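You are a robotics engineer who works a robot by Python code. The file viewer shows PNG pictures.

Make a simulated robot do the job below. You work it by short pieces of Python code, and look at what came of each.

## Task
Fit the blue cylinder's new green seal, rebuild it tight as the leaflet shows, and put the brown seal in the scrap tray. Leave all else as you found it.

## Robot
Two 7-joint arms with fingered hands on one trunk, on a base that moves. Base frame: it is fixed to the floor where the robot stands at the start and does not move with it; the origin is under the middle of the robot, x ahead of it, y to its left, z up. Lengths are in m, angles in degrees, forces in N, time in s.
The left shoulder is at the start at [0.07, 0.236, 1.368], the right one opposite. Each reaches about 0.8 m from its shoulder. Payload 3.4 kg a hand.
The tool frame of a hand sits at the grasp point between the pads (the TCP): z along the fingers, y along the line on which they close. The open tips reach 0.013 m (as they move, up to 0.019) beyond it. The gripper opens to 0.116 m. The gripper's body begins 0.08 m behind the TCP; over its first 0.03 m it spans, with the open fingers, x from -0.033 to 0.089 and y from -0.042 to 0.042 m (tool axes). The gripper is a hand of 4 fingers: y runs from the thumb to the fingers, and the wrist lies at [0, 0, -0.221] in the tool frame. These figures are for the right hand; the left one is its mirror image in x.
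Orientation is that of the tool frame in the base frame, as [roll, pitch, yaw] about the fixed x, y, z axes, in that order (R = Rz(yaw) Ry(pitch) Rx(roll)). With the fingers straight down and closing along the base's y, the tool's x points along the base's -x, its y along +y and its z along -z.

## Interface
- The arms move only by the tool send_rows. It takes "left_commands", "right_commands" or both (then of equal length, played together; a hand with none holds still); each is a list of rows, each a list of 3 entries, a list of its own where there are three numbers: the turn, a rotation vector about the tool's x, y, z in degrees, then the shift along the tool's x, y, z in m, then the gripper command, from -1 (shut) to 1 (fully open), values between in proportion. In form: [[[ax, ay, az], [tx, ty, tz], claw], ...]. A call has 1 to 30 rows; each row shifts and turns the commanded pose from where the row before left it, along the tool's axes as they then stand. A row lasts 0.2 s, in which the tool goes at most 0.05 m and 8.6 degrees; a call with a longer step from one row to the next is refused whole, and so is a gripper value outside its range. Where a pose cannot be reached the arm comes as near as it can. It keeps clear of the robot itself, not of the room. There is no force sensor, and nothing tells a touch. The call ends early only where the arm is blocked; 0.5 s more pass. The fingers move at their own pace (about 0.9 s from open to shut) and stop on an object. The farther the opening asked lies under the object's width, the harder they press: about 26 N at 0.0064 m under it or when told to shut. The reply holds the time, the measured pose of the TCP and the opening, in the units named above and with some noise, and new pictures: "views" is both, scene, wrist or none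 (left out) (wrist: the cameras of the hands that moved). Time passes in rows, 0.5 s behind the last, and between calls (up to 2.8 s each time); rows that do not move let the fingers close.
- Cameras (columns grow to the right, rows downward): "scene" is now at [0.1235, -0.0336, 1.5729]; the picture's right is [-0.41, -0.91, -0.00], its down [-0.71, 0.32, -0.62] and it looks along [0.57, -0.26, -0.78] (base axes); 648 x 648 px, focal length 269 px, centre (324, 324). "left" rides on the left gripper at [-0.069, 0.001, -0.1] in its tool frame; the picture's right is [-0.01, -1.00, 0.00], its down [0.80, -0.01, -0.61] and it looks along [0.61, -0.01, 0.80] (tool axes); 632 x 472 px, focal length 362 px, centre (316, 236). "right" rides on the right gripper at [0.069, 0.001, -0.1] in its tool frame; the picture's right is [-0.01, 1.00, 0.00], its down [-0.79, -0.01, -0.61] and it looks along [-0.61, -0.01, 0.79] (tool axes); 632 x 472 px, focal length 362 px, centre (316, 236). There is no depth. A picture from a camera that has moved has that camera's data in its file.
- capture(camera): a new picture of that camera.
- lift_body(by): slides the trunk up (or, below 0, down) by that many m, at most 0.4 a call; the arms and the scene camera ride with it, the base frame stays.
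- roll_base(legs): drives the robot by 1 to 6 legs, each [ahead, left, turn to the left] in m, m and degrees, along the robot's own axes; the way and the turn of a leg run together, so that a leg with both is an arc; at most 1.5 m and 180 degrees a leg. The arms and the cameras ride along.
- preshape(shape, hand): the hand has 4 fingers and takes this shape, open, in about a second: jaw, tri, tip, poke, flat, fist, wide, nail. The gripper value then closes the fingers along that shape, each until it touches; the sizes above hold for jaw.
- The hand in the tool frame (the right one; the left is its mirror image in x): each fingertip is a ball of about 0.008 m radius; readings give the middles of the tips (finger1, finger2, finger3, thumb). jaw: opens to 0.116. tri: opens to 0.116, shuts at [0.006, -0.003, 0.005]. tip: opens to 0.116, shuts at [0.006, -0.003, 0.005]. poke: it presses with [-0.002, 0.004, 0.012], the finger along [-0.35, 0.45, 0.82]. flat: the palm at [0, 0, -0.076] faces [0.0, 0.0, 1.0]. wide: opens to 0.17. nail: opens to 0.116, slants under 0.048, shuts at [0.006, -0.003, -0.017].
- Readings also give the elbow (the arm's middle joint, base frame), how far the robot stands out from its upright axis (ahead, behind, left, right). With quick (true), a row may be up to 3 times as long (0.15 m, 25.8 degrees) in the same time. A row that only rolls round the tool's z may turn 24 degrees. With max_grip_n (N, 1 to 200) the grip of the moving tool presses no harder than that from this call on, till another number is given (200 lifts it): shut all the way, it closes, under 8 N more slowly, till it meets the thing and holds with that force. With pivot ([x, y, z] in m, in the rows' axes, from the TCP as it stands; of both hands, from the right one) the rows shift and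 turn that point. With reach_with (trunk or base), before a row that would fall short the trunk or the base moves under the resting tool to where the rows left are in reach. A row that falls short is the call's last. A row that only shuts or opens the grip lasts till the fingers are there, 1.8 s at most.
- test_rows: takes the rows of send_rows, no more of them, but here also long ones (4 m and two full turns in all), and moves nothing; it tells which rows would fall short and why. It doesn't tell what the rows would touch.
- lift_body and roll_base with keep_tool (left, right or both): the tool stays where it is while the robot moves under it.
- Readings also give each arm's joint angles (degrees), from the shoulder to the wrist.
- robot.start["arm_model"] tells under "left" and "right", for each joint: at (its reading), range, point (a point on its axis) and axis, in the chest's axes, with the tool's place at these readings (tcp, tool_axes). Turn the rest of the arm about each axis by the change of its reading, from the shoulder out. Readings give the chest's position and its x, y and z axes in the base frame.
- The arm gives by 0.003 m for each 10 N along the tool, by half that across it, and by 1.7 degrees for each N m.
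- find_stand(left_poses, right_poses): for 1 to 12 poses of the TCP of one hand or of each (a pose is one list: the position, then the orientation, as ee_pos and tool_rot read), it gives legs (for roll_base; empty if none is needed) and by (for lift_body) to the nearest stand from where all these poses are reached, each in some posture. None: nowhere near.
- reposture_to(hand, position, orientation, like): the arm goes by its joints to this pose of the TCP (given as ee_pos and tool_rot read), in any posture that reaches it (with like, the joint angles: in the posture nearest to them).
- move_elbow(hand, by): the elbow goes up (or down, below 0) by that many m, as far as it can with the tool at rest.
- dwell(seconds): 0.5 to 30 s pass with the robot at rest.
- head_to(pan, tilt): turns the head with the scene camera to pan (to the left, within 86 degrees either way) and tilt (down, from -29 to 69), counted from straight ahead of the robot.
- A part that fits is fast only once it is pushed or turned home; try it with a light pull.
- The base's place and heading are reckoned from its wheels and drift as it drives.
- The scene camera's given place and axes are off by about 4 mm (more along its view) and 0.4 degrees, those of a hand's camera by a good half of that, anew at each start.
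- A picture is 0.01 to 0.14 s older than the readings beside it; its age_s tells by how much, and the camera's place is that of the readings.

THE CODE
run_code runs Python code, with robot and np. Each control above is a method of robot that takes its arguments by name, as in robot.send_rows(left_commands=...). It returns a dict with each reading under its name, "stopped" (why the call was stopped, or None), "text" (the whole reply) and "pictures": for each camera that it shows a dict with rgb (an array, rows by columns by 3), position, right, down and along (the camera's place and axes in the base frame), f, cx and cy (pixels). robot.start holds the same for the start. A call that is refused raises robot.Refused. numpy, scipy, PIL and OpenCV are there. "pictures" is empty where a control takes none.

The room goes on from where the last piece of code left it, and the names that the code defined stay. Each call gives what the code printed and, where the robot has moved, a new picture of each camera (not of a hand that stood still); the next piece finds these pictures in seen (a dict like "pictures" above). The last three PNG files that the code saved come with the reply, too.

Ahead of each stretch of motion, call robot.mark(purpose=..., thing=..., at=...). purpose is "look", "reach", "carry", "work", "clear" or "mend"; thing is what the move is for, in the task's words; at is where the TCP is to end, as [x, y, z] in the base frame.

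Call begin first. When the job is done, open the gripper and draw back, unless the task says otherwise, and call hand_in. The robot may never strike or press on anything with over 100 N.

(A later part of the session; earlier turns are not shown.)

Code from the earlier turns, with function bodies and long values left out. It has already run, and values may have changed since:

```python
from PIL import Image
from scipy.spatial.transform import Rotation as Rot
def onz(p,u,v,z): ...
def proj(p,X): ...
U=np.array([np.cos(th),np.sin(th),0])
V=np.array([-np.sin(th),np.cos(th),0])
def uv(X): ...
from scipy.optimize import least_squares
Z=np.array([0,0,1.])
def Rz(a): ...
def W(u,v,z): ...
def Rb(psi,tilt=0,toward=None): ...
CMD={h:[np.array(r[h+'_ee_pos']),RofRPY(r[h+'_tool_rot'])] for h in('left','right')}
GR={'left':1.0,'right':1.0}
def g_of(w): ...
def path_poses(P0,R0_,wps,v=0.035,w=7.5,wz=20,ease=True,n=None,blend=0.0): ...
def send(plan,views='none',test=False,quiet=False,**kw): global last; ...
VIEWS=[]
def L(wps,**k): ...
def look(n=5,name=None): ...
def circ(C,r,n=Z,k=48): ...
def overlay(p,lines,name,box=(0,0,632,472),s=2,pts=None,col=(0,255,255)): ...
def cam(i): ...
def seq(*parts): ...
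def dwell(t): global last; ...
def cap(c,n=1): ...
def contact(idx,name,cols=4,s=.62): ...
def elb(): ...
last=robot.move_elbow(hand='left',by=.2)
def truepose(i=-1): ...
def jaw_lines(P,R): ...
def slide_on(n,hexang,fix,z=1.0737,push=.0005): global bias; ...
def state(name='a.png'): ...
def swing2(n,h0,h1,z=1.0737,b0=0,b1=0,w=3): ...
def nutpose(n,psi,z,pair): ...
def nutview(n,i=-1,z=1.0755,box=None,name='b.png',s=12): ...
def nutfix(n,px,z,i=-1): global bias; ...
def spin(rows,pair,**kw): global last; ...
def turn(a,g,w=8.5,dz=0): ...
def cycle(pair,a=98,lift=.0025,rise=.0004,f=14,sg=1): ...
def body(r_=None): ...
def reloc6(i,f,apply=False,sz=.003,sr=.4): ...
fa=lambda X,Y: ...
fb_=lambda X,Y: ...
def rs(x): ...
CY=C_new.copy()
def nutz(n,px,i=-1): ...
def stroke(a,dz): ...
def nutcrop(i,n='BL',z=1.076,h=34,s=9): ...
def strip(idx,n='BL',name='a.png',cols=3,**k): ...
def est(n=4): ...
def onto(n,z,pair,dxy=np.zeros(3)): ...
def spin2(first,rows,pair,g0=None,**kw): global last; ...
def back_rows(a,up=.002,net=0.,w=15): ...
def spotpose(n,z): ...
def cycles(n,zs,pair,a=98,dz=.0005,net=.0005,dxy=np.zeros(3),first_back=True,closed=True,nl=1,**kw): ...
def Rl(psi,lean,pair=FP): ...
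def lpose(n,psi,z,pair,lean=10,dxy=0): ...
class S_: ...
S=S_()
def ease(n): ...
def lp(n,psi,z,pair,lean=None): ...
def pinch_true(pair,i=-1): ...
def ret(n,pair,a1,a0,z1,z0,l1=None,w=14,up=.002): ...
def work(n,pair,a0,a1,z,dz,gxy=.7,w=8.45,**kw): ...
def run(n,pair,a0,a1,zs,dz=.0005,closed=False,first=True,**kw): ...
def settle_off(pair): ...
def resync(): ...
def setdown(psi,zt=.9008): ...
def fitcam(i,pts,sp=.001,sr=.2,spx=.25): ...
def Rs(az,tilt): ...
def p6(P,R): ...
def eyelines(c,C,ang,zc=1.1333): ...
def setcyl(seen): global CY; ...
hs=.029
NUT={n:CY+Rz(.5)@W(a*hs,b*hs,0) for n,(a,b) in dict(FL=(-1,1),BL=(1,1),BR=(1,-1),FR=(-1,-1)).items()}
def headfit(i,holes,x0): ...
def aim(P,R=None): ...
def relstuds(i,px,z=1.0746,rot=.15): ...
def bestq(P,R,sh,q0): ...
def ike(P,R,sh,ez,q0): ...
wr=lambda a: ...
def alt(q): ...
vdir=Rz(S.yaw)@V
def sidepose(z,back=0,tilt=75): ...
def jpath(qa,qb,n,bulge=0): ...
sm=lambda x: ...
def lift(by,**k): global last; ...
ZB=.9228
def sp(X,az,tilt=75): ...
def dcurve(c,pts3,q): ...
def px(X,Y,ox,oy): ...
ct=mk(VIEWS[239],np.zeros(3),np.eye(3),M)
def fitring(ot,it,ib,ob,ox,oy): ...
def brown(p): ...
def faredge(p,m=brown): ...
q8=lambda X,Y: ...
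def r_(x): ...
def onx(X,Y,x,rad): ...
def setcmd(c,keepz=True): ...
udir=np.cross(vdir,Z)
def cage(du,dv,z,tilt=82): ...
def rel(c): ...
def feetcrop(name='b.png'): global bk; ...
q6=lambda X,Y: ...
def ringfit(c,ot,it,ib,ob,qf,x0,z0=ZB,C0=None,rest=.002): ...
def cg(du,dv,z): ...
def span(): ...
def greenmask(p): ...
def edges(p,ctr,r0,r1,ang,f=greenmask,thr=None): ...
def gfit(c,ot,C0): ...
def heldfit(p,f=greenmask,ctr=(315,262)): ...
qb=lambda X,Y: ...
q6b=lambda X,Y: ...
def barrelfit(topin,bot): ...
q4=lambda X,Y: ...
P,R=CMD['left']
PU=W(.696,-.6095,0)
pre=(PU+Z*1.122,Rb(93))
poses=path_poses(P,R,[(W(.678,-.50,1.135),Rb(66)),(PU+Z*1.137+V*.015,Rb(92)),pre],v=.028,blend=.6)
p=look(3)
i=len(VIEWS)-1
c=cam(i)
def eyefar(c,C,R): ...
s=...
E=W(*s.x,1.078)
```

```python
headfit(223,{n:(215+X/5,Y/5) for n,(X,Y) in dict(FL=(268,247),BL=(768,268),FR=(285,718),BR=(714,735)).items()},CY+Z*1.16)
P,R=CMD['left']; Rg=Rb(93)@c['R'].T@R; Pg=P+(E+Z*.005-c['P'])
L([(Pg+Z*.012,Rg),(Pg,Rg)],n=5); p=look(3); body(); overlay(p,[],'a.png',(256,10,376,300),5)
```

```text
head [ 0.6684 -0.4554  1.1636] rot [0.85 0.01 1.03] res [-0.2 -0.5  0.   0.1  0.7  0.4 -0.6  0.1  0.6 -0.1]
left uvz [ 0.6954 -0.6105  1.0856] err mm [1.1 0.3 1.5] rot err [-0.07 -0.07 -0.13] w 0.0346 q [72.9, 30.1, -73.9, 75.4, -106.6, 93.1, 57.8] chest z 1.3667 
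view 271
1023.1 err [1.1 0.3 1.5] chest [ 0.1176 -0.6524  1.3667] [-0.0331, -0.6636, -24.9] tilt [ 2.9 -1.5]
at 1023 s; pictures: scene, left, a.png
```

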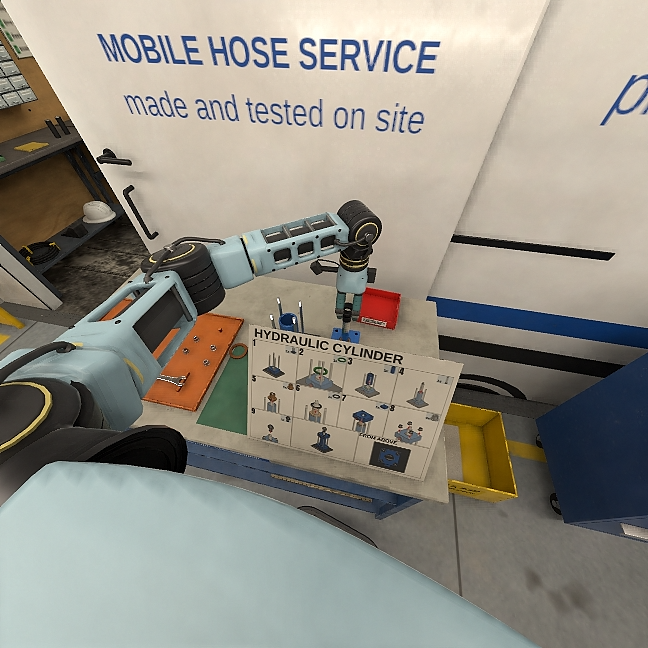

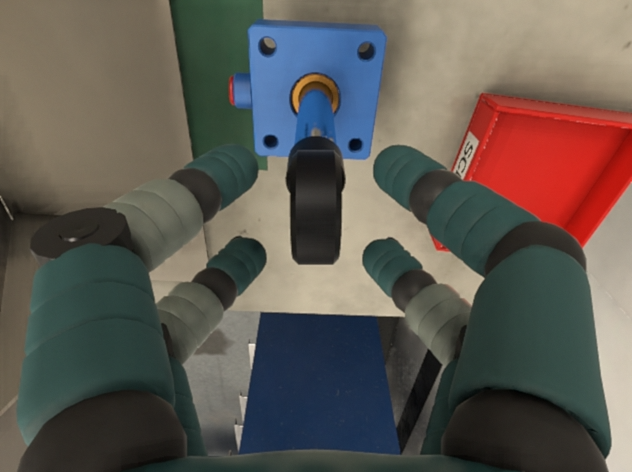

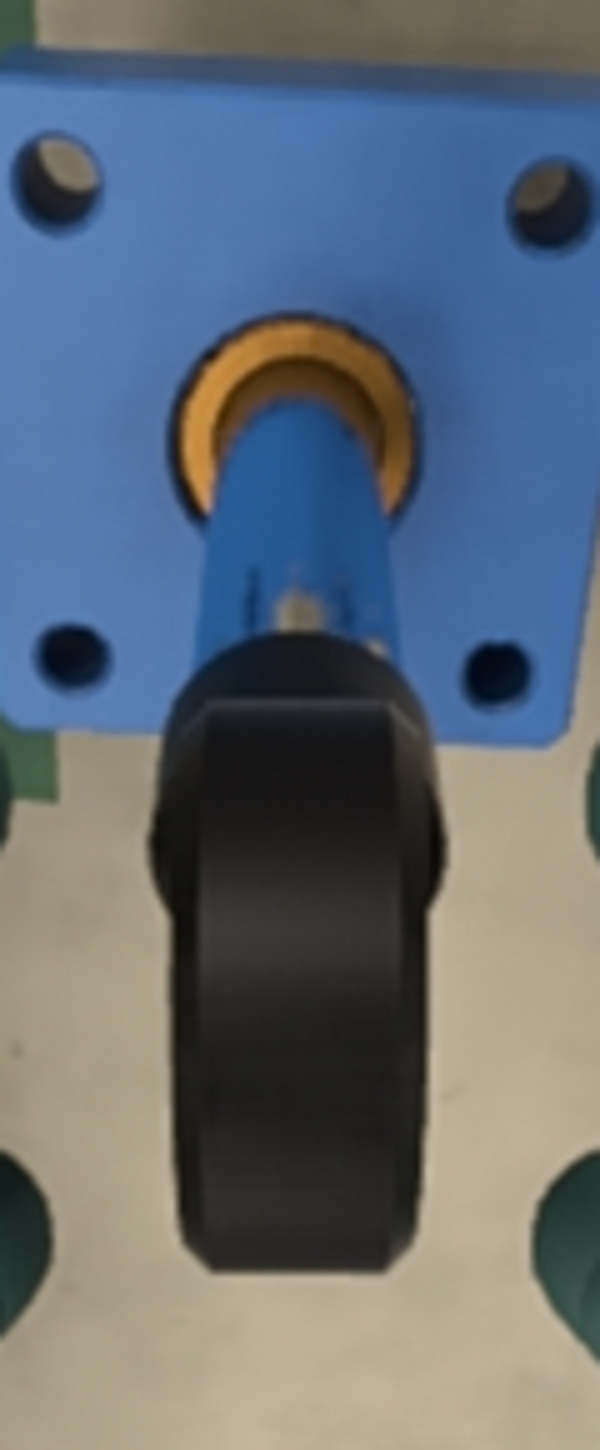

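```python
i=271; VIEWS[i]['load']=20; c=cam(i); holes=dict(FL=(267.4,46.8),BL=(366,51.2),FR=(270.4,141.4),BR=(355.4,145))
loc={n:W(a*hs,b*hs,0) for n,(a,b) in dict(FL=(-1,1),BL=(1,1),BR=(1,-1),FR=(-1,-1)).items()}
def r_(x):
    Q=Rot.from_rotvec(x[3:]).as_matrix(); E_=x[:3]; fa,ne=eyefar(c,E_,c['R'])
    return np.r_[np.concatenate([(proj(c,E_+Q@(loc[n]-Z*.1283))-np.array(q))/.3 for n,q in holes.items()]),(fa[1]-264.6)/.3,(ne[1]-150.2)/.3,(proj(c,E_)[0]-316)/.3,x[3:5]/np.radians(.5)]
s=least_squares(r_,np.r_[E,0,0,0],x_scale=1e-3); Et=c['R'].T@(s.x[:3]-c['P']); print('eye in tool',(Et*1000).round(1),np.degrees(s.x[3:]).round(2),s.fun.round(1))
ft=np.array(last['left_fingertips']); print(ft)
P,R=CMD['left']; Pg=P+R@(Et-[0,0,.0045])*np.array([.85,.85,1])
robot.mark(purpose='work',thing='rod eye',at=[float(x) for x in Pg])
send(seq(([(Pg,R),(Pg,R)],g_of(.030)),([(Pg,R)],g_of(.005))),max_grip_n=40); look(1); print(last['left_fingertips']); body()
robot.mark(purpose='carry',thing='piston rod with gland and head cap',at=[float(x) for x in CY+Z*1.196])
L([(Pg+Z*.022,R)],v=.006); look(3); print(last['left_fingertips']); body()
Image.fromarray(np.hstack([overlay(VIEWS[k],[],None,(236,10,396,300),4) for k in(-2,-1)])).save('a.png')
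```

```text
eye in tool [-1.1 -0.5  7.9] [-0.39  0.25  0.56] [-0.3 -0.6  0.2  0.3  0.2  0.5 -0.  -0.4 -0.2  0.2 -0.1 -0.8  0.5]
[[-0.0183  0.0265  0.0056]
 [ 0.0191  0.026   0.0046]
 [ 0.0187 -0.0268  0.0049]
 [-0.0183 -0.0265  0.0053]]
left uvz [ 0.6942 -0.6115  1.0815] err mm [-0.5 -1.7  0.8] rot err [-0.07 -0.07 -0.13] w 0.0144 q [72.5, 30.2, -74.1, 75.3, -106.9, 92.7, 57.8] chest z 1.3666 
view 272
[[-0.0189, 0.0135, 0.0029], [0.0192, 0.0085, 0.0023], [0.0197, -0.0069, 0.0026], [-0.0195, -0.0127, 0.0036]]
1025.4 err [-0.5 -1.7  0.8] chest [ 0.1188 -0.6536  1.3666] [-0.0331, -0.6636, -24.9] tilt [ 3.1 -1.9]
left uvz [ 0.696  -0.6089  1.1032] err mm [1.2 1.  0.5] rot err [-0.07 -0.07 -0.03] w 0.0142 q [74.4, 30.8, -73.1, 76.9, -105.6, 95.2, 58.5] chest z 1.3664 
view 273
[[-0.0189, 0.0135, 0.0029], [0.0192, 0.0085, 0.0023], [0.0197, -0.0069, 0.0026], [-0.0195, -0.0127, 0.0036]]
1027.6 err [1.2 1.  0.5] chest [ 0.1214 -0.652   1.3664] [-0.0331, -0.6636, -24.9] tilt [ 5.9 -1.9]
at 1028 s; pictures: scene, left, a.png
```

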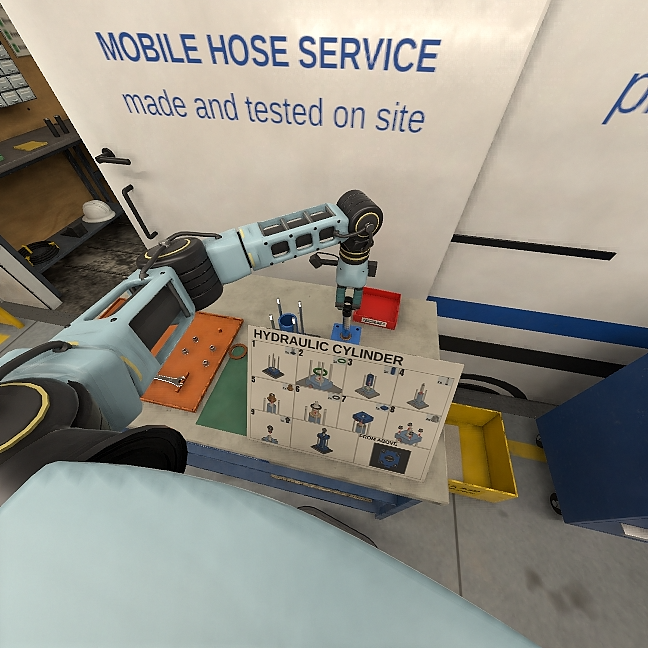

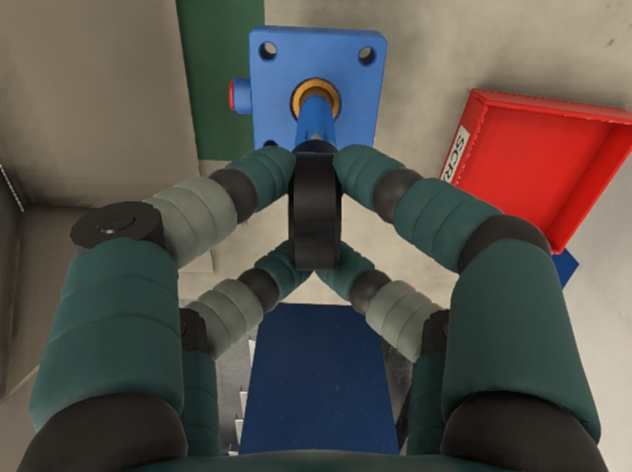

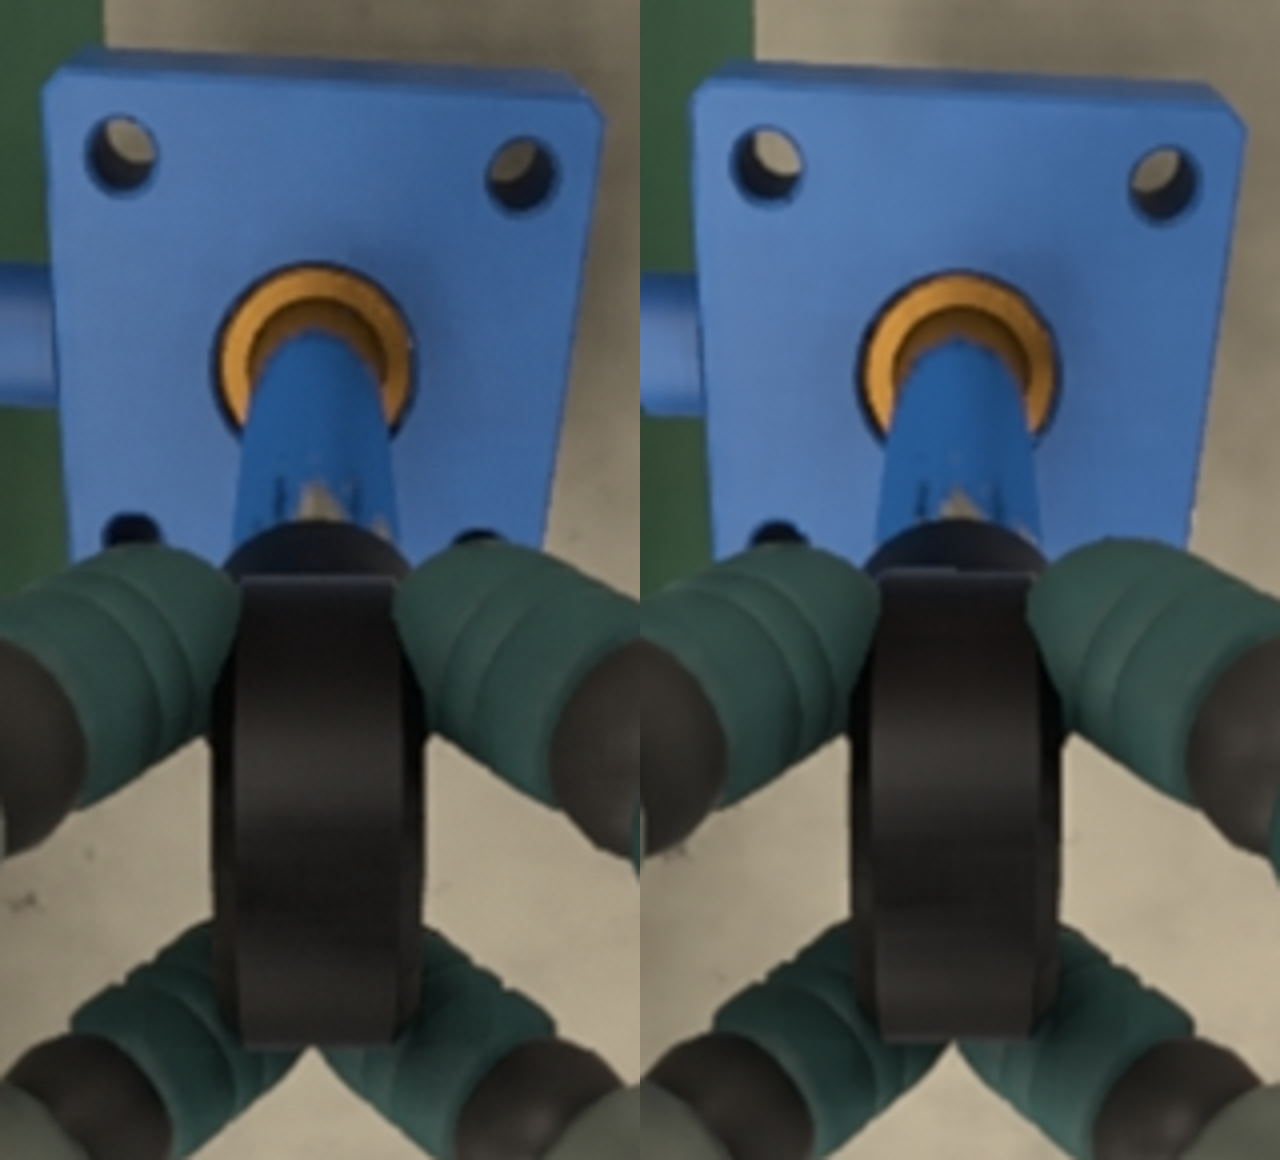

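```python
p=look(4); print(last['left_fingertips']); body()
Image.fromarray(np.hstack([overlay(VIEWS[k],[],None,(236,10,396,200),5) for k in(273,274)])).save('a.png')
```

```text
view 274
[[-0.0189, 0.0135, 0.0029], [0.0192, 0.0085, 0.0023], [0.0197, -0.0069, 0.0026], [-0.0195, -0.0127, 0.0036]]
1027.6 err [1.2 1.  0.5] chest [ 0.1214 -0.652   1.3664] [-0.0331, -0.6636, -24.9] tilt [ 5.9 -1.9]
at 1028 s; pictures: a.png
```

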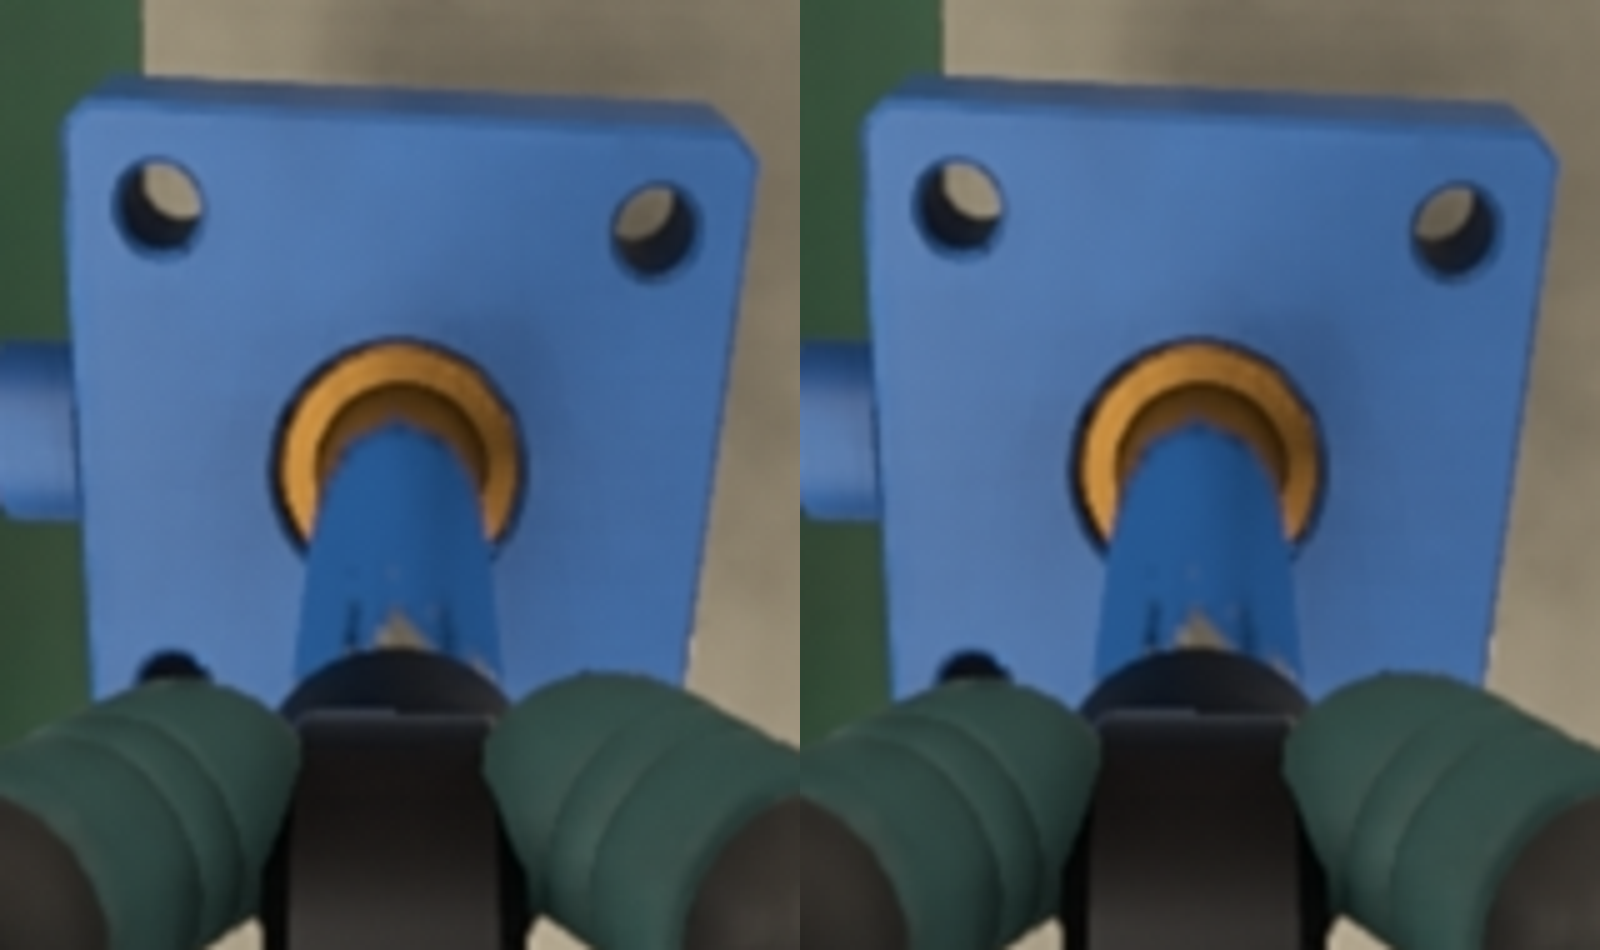

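```python
dwell(5); p=look(4); print(last['left_fingertips']); body()
Image.fromarray(np.hstack([overlay(VIEWS[k],[],None,(256,110,376,290),6) for k in(274,275)])).save('a.png')
```

```text
view 275
[[-0.0189, 0.0135, 0.0029], [0.0192, 0.0085, 0.0023], [0.0197, -0.0069, 0.0026], [-0.0195, -0.0127, 0.0036]]
1032.7 err [1.1 0.8 0.3] chest [ 0.1213 -0.6521  1.3664] [-0.0331, -0.6636, -24.9] tilt [ 5.8 -2. ]
at 1033 s; pictures: scene, a.png
```

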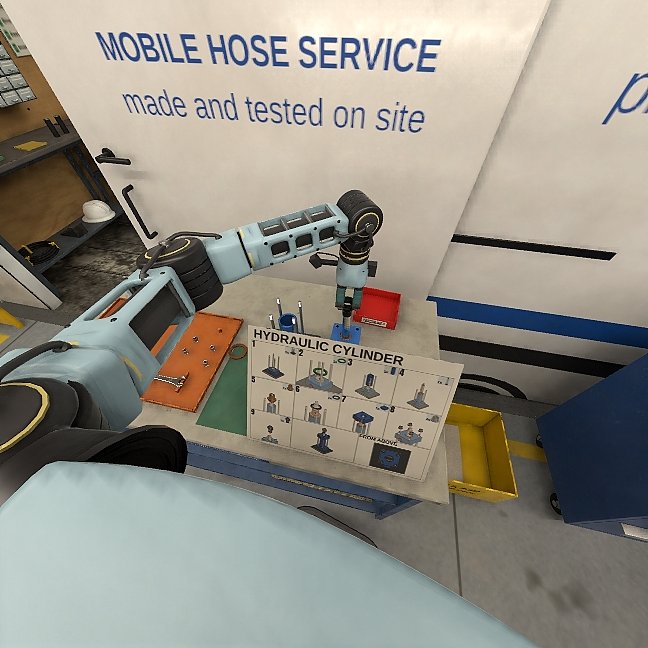

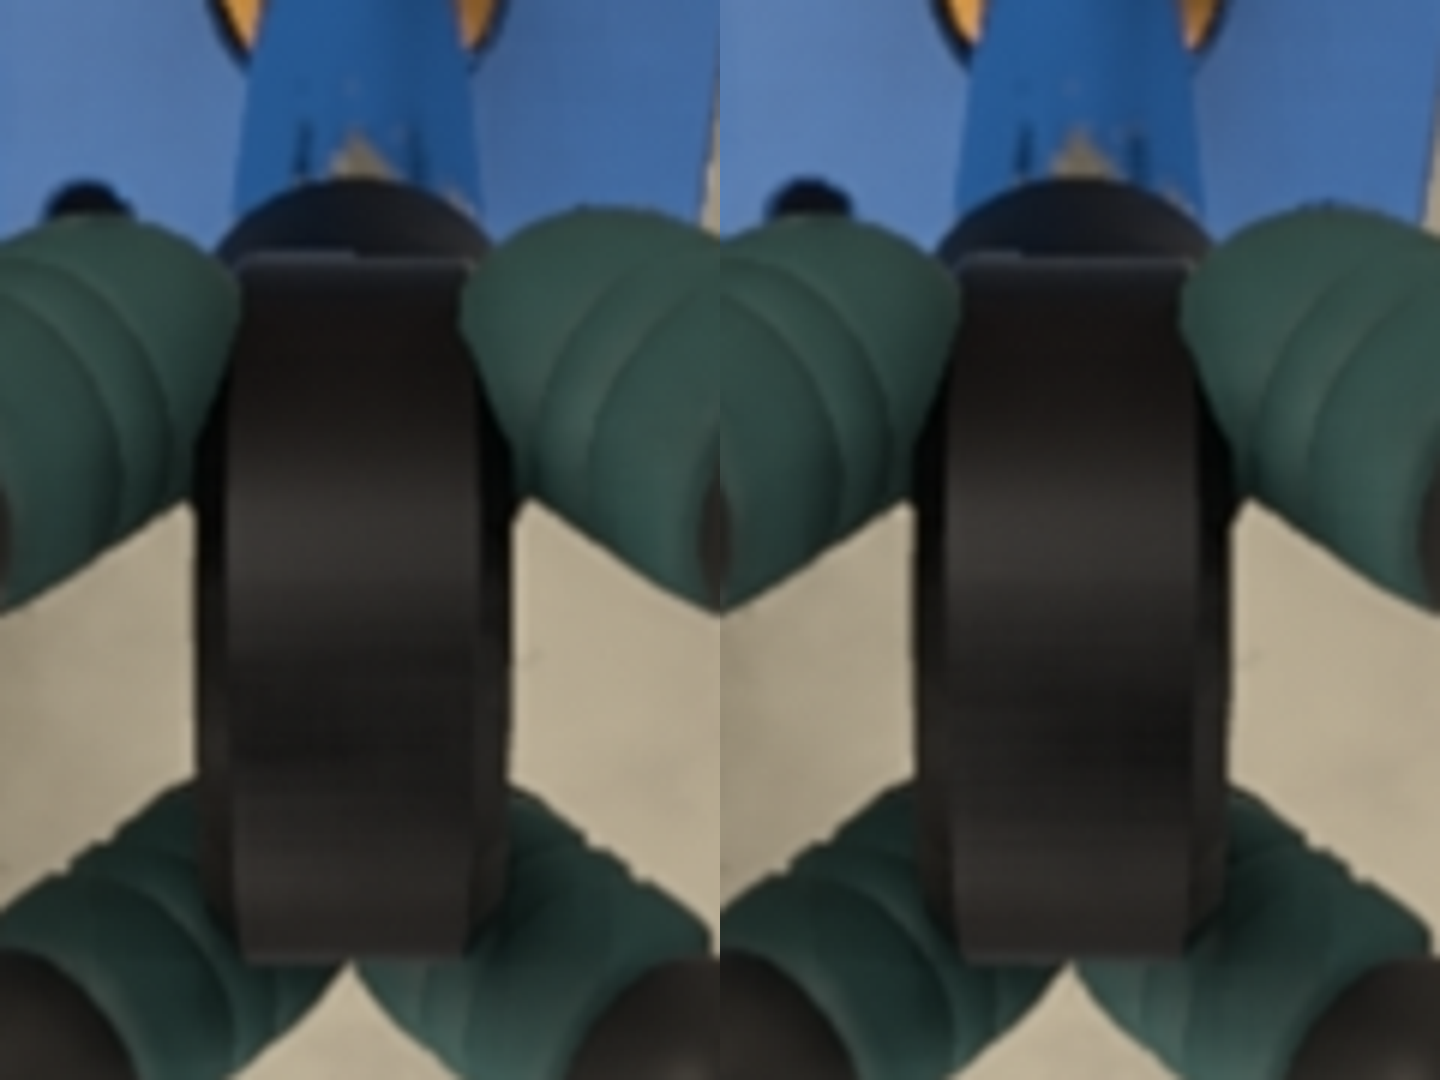

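```python
q5=lambda X,Y:np.array([236+X/5,10+Y/5])
def unitfit(i,holes,fr_top,eye):
    VIEWS[i]['load']=20; c=cam(i)
    def r_(x):
        Q=Rot.from_rotvec(x[3:]).as_matrix(); E_=x[:3]; fa,ne=eyefar(c,E_,c['R']); H=E_-Q@Z*.1283
        return np.r_[np.concatenate([(proj(c,H+Q@loc[n])-np.array(q))/.25 for n,q in holes.items()]),dcurve(c,circ(H+Q@loc['FR'],.005,k=64),np.array(fr_top))/.4,(fa[1]-eye[2])/.3,(ne[1]-eye[1])/.3,(proj(c,E_)[0]-eye[0])/.3,x[3:5]/np.radians(2)]
    s=least_squares(r_,np.r_[c['P']-Z*.005,0,0,0],x_scale=1e-3); Q=Rot.from_rotvec(s.x[3:]).as_matrix()
    Et=c['R'].T@(s.x[:3]-c['P']); print('eye in tool',(Et*1000).round(1),'rot',uv(np.degrees(s.x[3:])).round(2),s.fun.round(1)); return Et,c['R'].T@Q
Et,Qt=unitfit(275,dict(FL=q5(159,208),BL=q5(656,232)),q5(173,651),(315.1,152.8,270.2))
# tool pose that makes the unit plumb, centred and square with the studs
def unitpose(zhead,dxy=np.zeros(3)):
    R=Rz(S.yaw)@Qt.T; Ht=Et-Qt@Z*.1283
    return (CY+dxy+Z*zhead-R@Ht,R)
T=unitpose(1.165); print(uv(T[0]),uv(np.degrees(Rot.from_matrix(T[1]@Rb(93).T).as_rotvec())).round(2))
P,R=CMD['left']; Rc=T[1]@truepose()[1].T@R
way=path_poses(P,R,[(P+Z*.14,R),(W(.685,-.575,1.296),Rc),(T[0]-U*.002,Rc)],v=.022,blend=1.2); print(len(way))
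t=send({'left':(way,GR['left'])},test=True)
```

```text
eye in tool [-1.9 -0.2  4.1] rot [-1.75 -0.1   0.7 ] [ 0.1  0.3 -0.2 -0.   0.6  0.2 -0.2  0.  -0.9  0.1]
[ 0.6716 -0.4582  1.2973] [ 2.    0.06 -0.32]
17
every row is in reach
left fingertips at the last pose, as now bent (base frame): [[0.543, -0.57, 1.296], [0.541, -0.609, 1.296], [0.556, -0.611, 1.296], [0.568, -0.575, 1.296]]
at 1033 s; pictures: scene
```

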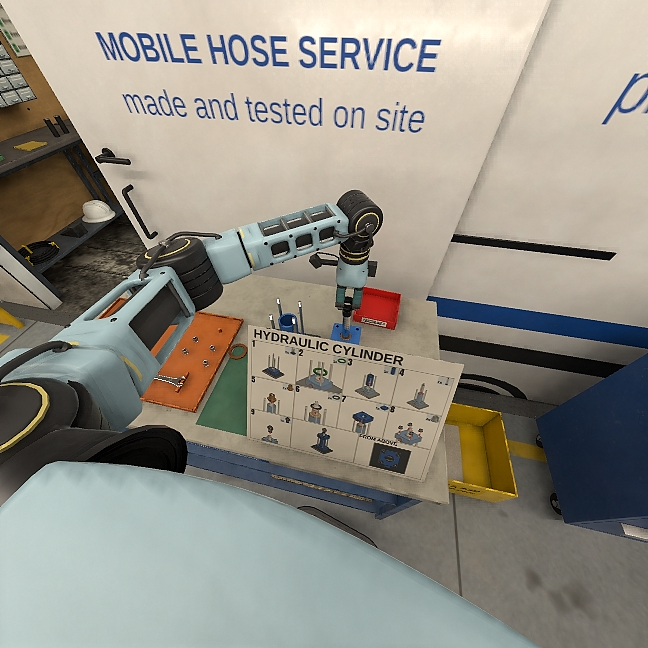

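```python
send(seq((way,GR['left']))); p=look(4); body()
overlay(p,[],'a.png',(236,0,396,190),6); sc=cap('scene',6); overlay(sc,[],'b.png',(245,225,325,345),10)
```

```text
left uvz [ 0.6696 -0.4571  1.2978] err mm [0.  1.1 0.5] rot err [-0.42  0.07  0.03] w 0.0142 q [108.1, 54.7, -87.3, 87.8, -81.4, 108.8, 49.7] chest z 1.3696 
view 276
1037.4 err [0.  1.1 0.5] chest [ 0.1207 -0.6498  1.3696] [-0.0331, -0.6636, -24.9] tilt [ 5.8 -0.8]
at 1037 s; pictures: scene, left, a.png, b.png
```

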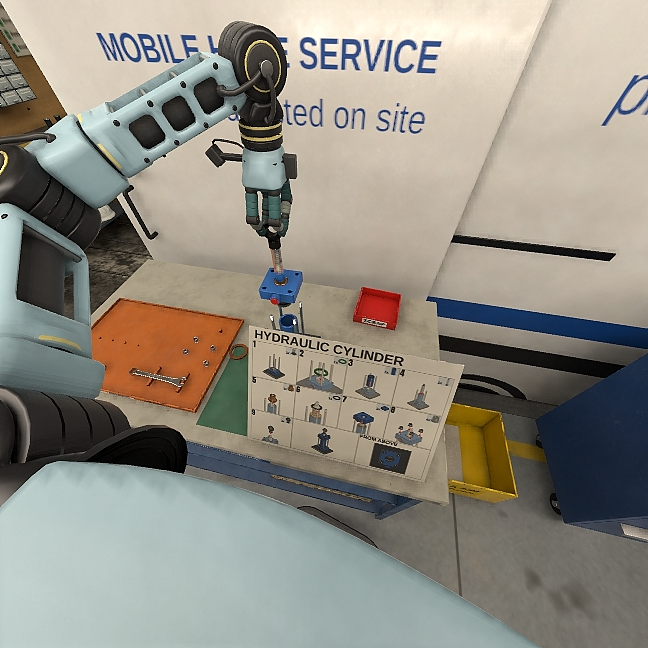

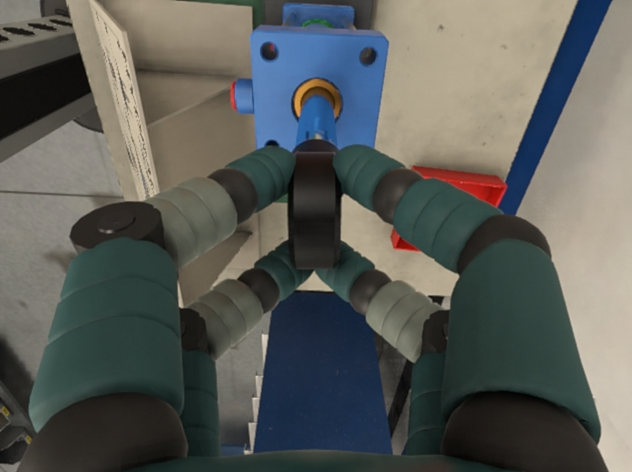

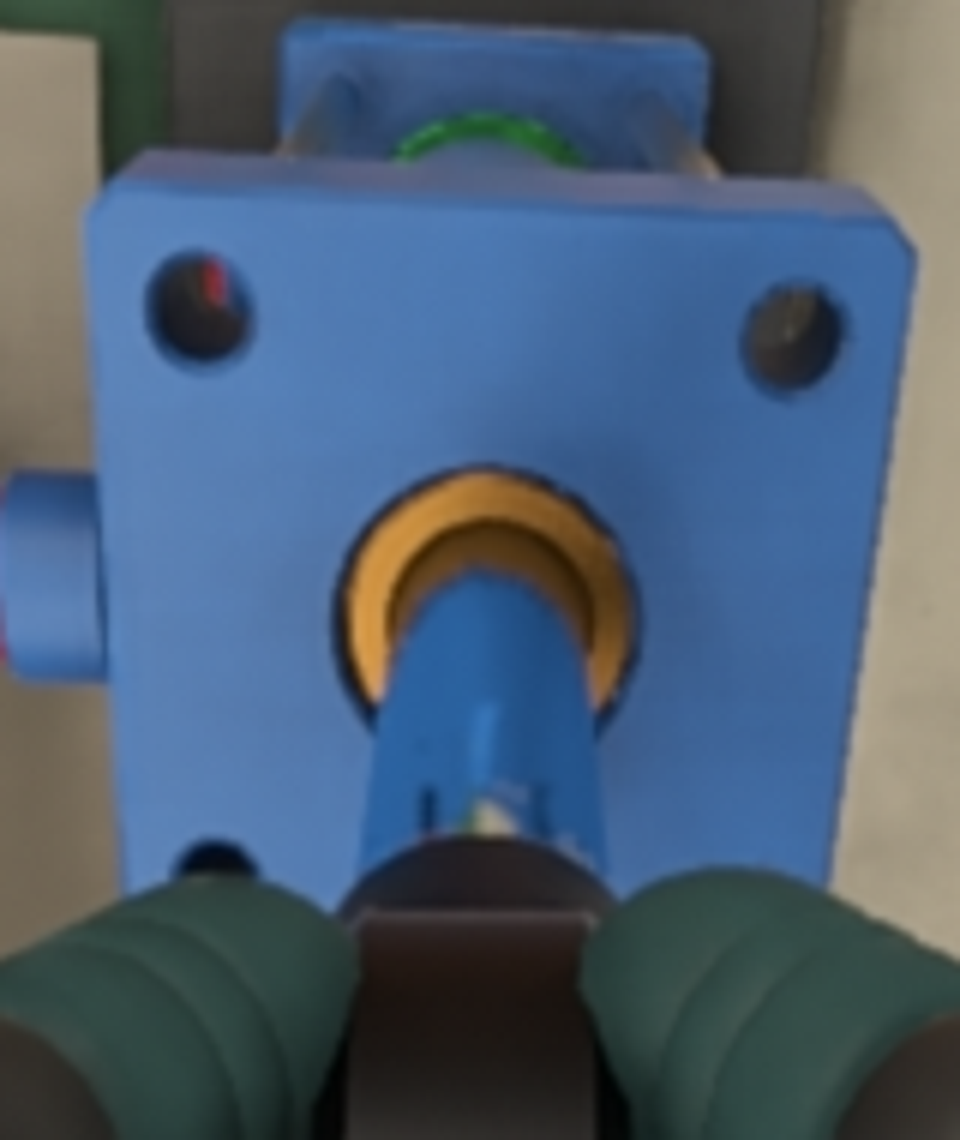

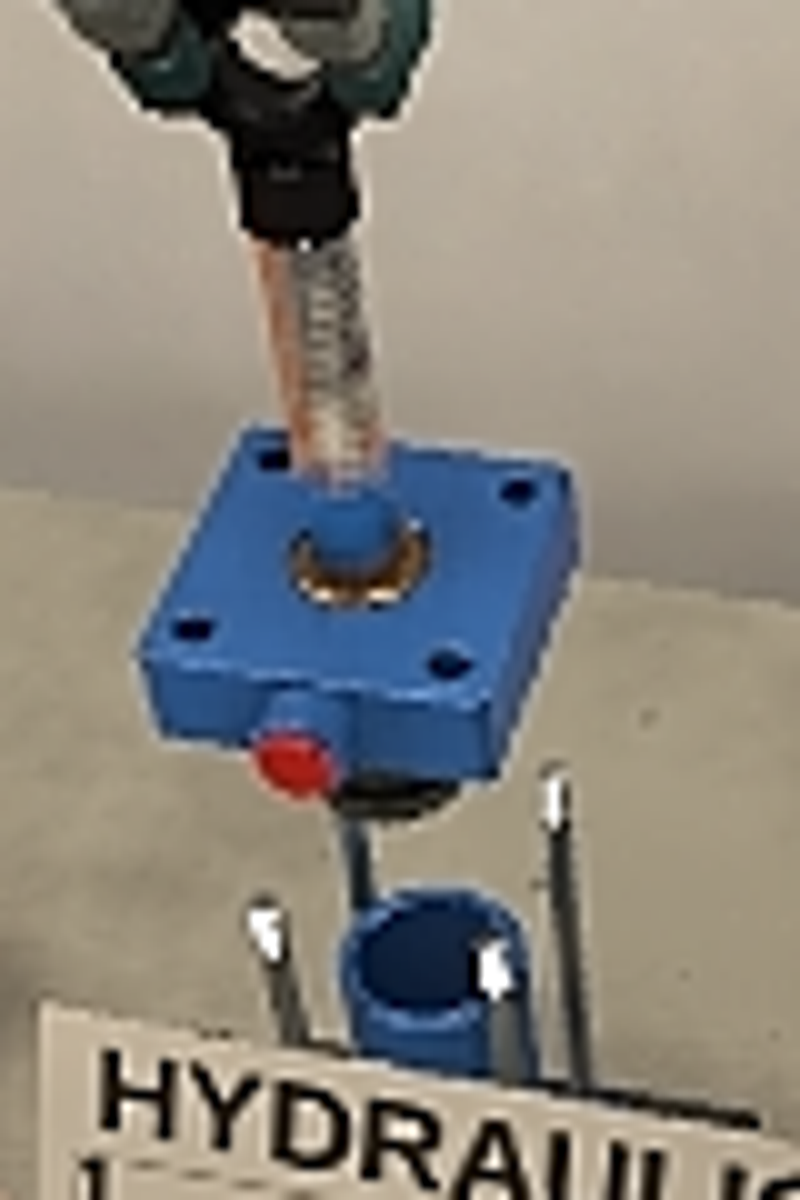

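```python
q6c=lambda X,Y:np.array([236+X/6,Y/6])
Et,Qt=unitfit(276,dict(FL=q6c(200,308),BL=q6c(793,340)),q6c(217,842),(315.2,152,269.3))
P,R=CMD['left']; Pt,Rt=truepose(); T=unitpose(1.109); Rc=T[1]@Rt.T@R; Pc=T[0]+(P-Pt)-V*.001
print(uv(Pc-P),uv(np.degrees(Rot.from_matrix(Rc@R.T).as_rotvec())).round(2))
L([(Pc+Z*.03,Rc),(Pc,Rc)],v=.012); p=look(5); body()
Image.fromarray(np.hstack([overlay(VIEWS[k],[],None,(246,0,396,160),6) for k in(-1,221)])).save('a.png')
sc=cap('scene',8); overlay(sc,[],'b.png',(255,265,315,340),14)
print([uv(VIEWS[k]['meas'][0]) for k in range(218,224)])
```

```text
eye in tool [-2.1 -0.2  4.4] rot [-0.36 -0.29  0.61] [-0.7  0.6  0.5  0.3  1.5  0.1 -0.2  0.  -0.2 -0.1]
[ 0.0026 -0.0033 -0.0567] [0.34 0.28 0.11]
left uvz [ 0.6702 -0.461   1.2398] err mm [-1.9  0.4 -0.8] rot err [-0.39  0.   -0.17] w 0.0142 q [102.2, 56.8, -89.2, 92.3, -84.3, 102.2, 51.2] chest z 1.3696 
view 277
1039.3 err [-1.9  0.4 -0.8] chest [ 0.1208 -0.6494  1.3696] [-0.0331, -0.6636, -24.9] tilt [ 5.9 -0.6]
[array([ 0.6756, -0.455 ,  1.1919]), array([ 0.6741, -0.4532,  1.1958]), array([ 0.6724, -0.4533,  1.1982]), array([ 0.674 , -0.4535,  1.2029]), array([ 0.6701, -0.4545,  1.2432]), array([ 0.6685, -0.4552,  1.2965])]
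at 1039 s; pictures: scene, left, a.png, b.png
```

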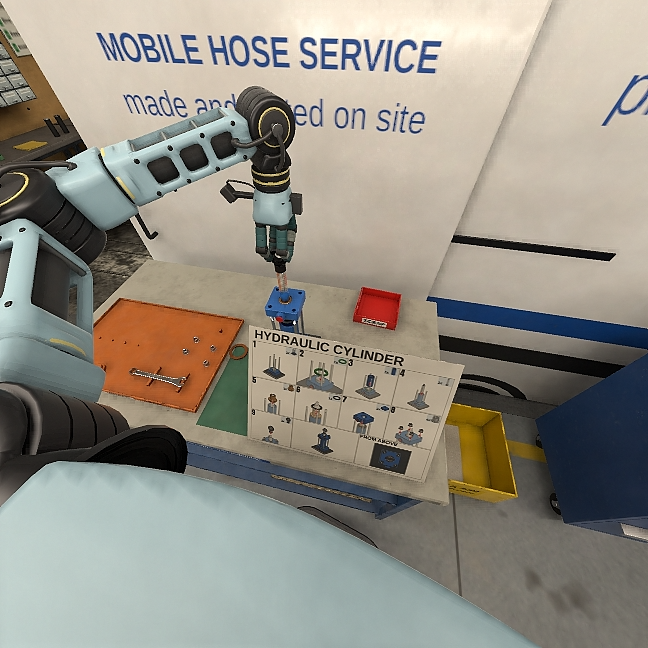

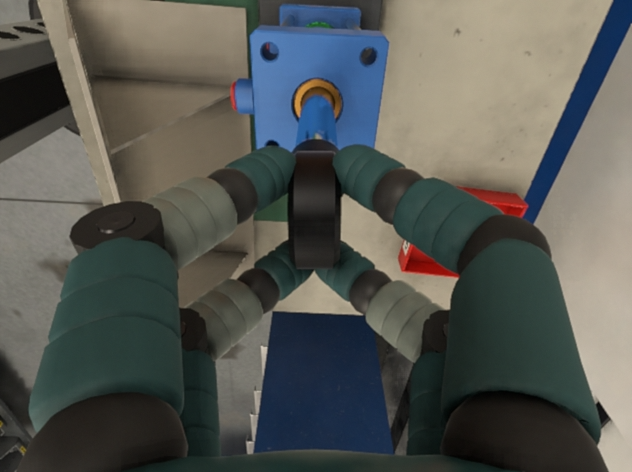

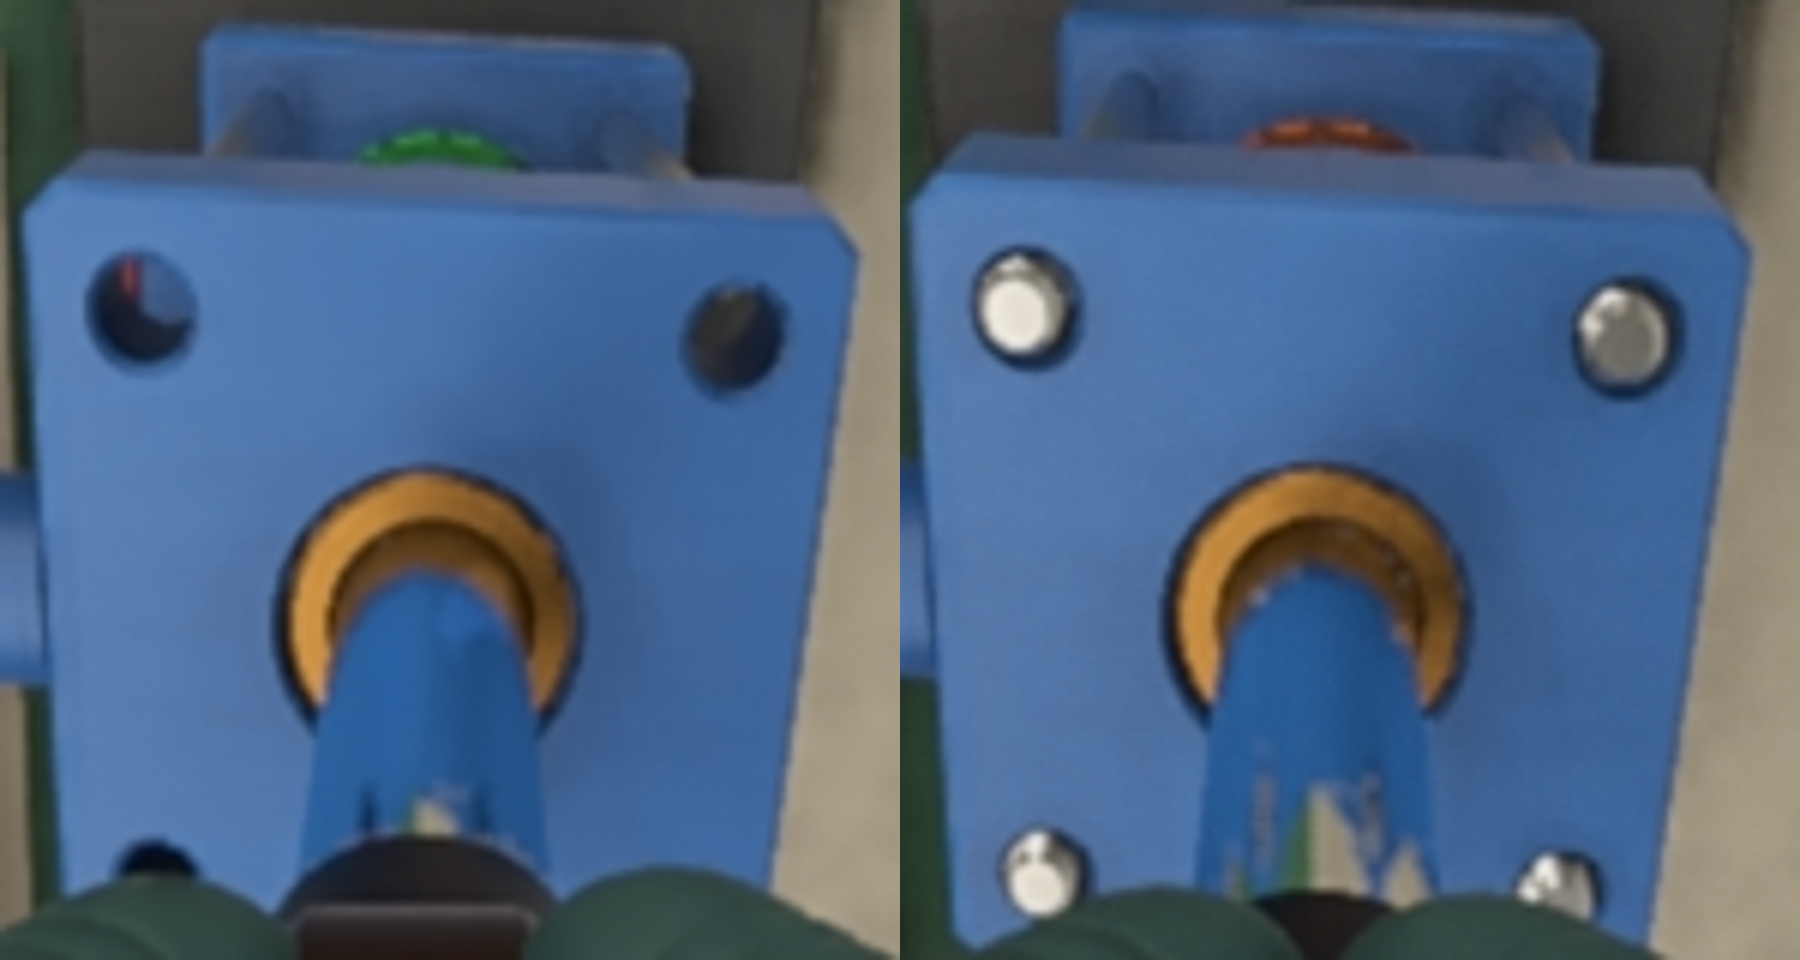

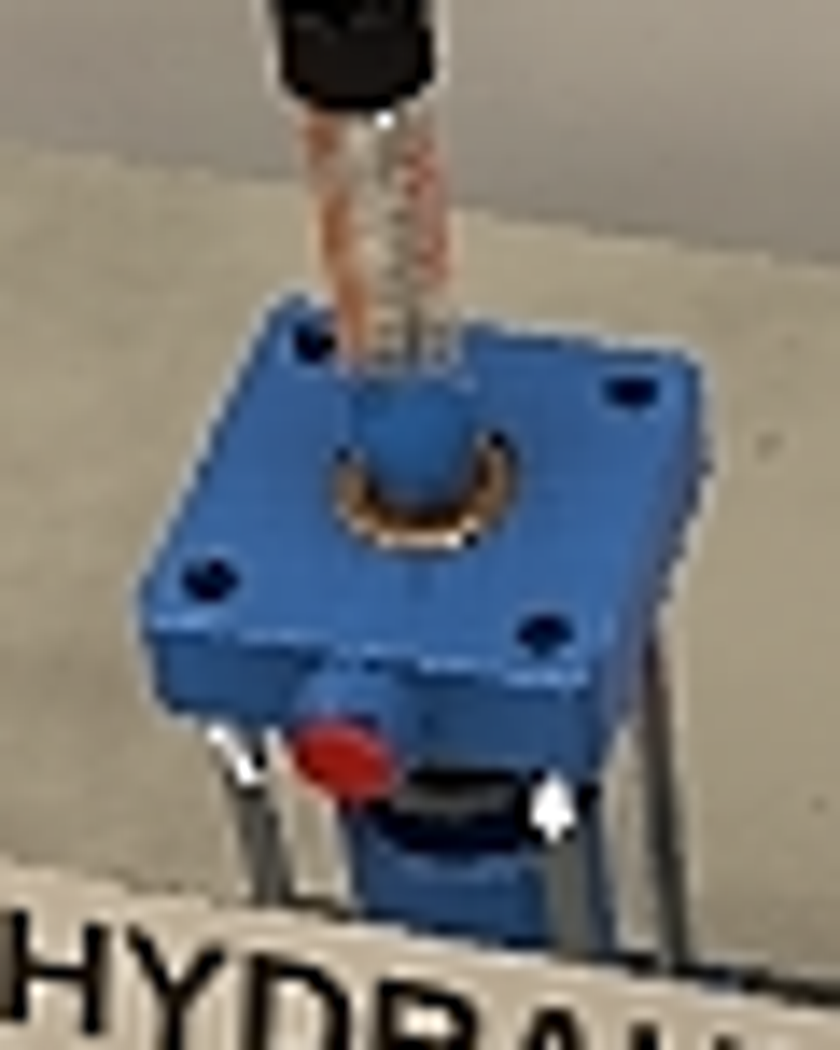

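```python
from scipy.ndimage import map_coordinates
def blueedge(p,a,b):
    im=p['rgb'].astype(float); m=im[...,2]-im[...,0]; t=np.linspace(0,1,200); xs=a[0]+(b[0]-a[0])*t; ys=a[1]+(b[1]-a[1])*t
    v=map_coordinates(m,[ys-.5,xs-.5],order=1); th=(v[:25].mean()+v[-25:].mean())/2; j=np.argmax(v>th); return np.array([xs[j],ys[j]])
def blockpts(p,xl,xr,yl,yr):
    L_=[blueedge(p,(xl-4,y),(xl+4,y)) for y in(13,16,19)]; R_=[blueedge(p,(xr+4,y),(xr-4,y)) for y in(17,20,23)]
    T_=[blueedge(p,(x,max(.5,yl+(yr-yl)*k/5-3.5)),(x,yl+(yr-yl)*k/5+3.5)) for k,x in enumerate(np.linspace(xl+10,xr-10,6))]
    return L_,R_,T_
def blockres(c,pts):
    L_,R_,T_=pts; f=lambda q,z:onz(c,*q,z)-CY
    return np.mean([f(q,ZB)@udir for q in L_]),np.mean([f(q,ZB)@udir for q in R_]),np.array([f(q,.895)@vdir for q in T_])
q6d=lambda X,Y:np.array([246+X/6,Y/6])
c0=fitcam(221,[(NUT[n]+Z*1.0746,q6d(X-900,Y)) for n,(X,Y) in dict(FL=(1017,315),BL=(1622,345),FR=(1040,885)).items()],sp=.003,sr=.15,spx=.3)
b0=blockres(c0,blockpts(VIEWS[221],272.7,362.3,.8,3.2)); print(np.round(b0[0]*1000,1),np.round(b0[1]*1000,1),(b0[2]*1000).round(1))
def unitrel(i,pts):
    VIEWS[i]['load']=20; c=cam(i); b=blockres(c,pts); print(np.round(b[0]*1000,1),np.round(b[1]*1000,1),(b[2]*1000).round(1))
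    sh=-udir*((b[0]+b[1])-(b0[0]+b0[1]))/2-vdir*(b[2][2:].mean()-b0[2][2:].mean()); print('shift',(uv(sh)*1000).round(1))
    E_=c['P']+sh+c['R']@Et; ax=c['R']@Qt@Z
    f=lambda d:(uv(E_-ax*d-CY)*1000).round(1); print('eye',f(0),'head top',f(.1283),'head bottom',f(.1523),'foot',f(.196)); return E_,ax
Et,Qt=unitfit(277,dict(FL=q6d(141,310),BL=q6d(734,340)),q6d(157,842),(315.2,151.3,269))
E_,ax=unitrel(277,blockpts(VIEWS[277],279.5,361,4.7,7))
def scenerel(sc,holes,studs):
    o=np.mean([np.array(q)-proj(sc,NUT[n]+Z*1.0746) for n,q in studs.items()],0)
    zt=(E_-ax*.1283)[2]; print('scene: holes off',[(n,(uv(onz(sc,*(np.array(q)-o),zt)-NUT[n])[:2]*1000).round(1).tolist()) for n,q in holes.items()])
scenerel(sc,{n:(255+X/14,265+Y/14) for n,(X,Y) in dict(FL=(210,578),BL=(315,343),BR=(630,391),FR=(545,633)).items()},dict(FL=(245+261/10,225+905/10),BR=(245+556/10,225+772/10)))
```

```text
221 shift [-0.  -0.2  1.4] [-0.01  0.   -0.06] res [ 0.4 -0.   0.1  0.  -0.6  0. ]
-40.7 40.3 [37.8 37.9 38.4 38.6 39.  39.4]
eye in tool [-2.4 -0.2  4.2] rot [-0.15 -0.15  0.72] [-0.7  0.4  0.6  0.2  0.9 -0.1 -0.   0.  -0.1 -0.1]
-40.9 39.8 [40.3 40.3 39.9 40.  39.9 40.3]
shift [ 0.4 -1.2  0. ]
eye [  -1.6   -2.4 1236. ] head top [  -1.2   -2.7 1107.7] head bottom [  -1.2   -2.8 1083.7] foot [  -1.1   -2.9 1040. ]
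scene: holes off [('FL', [0.4, -1.5]), ('BL', [0.6, -1.2]), ('BR', [0.2, -1.3]), ('FR', [-0.1, -2.2])]
at 1039 s; pictures: none, as the robot has not moved
```

```python
P,R=CMD['left']; P=P+U*.0005+V*.0021
L([(P,R),(P-Z*.006,R)],n=3); p=look(5); body(); i=len(VIEWS)-1
E_,ax=unitrel(i,blockpts(p,279,361.5,3.5,6))
overlay(p,[],'a.png',(246,0,396,160),6); sc=cap('scene',8); overlay(sc,[],'b.png',(255,265,315,340),14)
```

```text
left uvz [ 0.6713 -0.459   1.2358] err mm [-1.4  0.4  1.2] rot err [-0.37  0.1  -0.16] w 0.0142 q [101.6, 57.2, -89.4, 92.4, -84.7, 101.6, 50.8] chest z 1.3696 
view 278
1040.2 err [-1.4  0.4  1.2] chest [ 0.1205 -0.6493  1.3696] [-0.0331, -0.6636, -24.9] tilt [ 5.7 -0.4]
-40.6 40.1 [40.3 40.4 40.6 40.5 40.8 40.9]
shift [ 0.1 -1.8  0. ]
eye [  -0.3   -2.  1231.4] head top [  -0.2   -2.4 1103.1] head bottom [  -0.2   -2.5 1079.1] foot [  -0.2   -2.6 1035.4]
at 1040 s; pictures: scene, left, a.png, b.png
```

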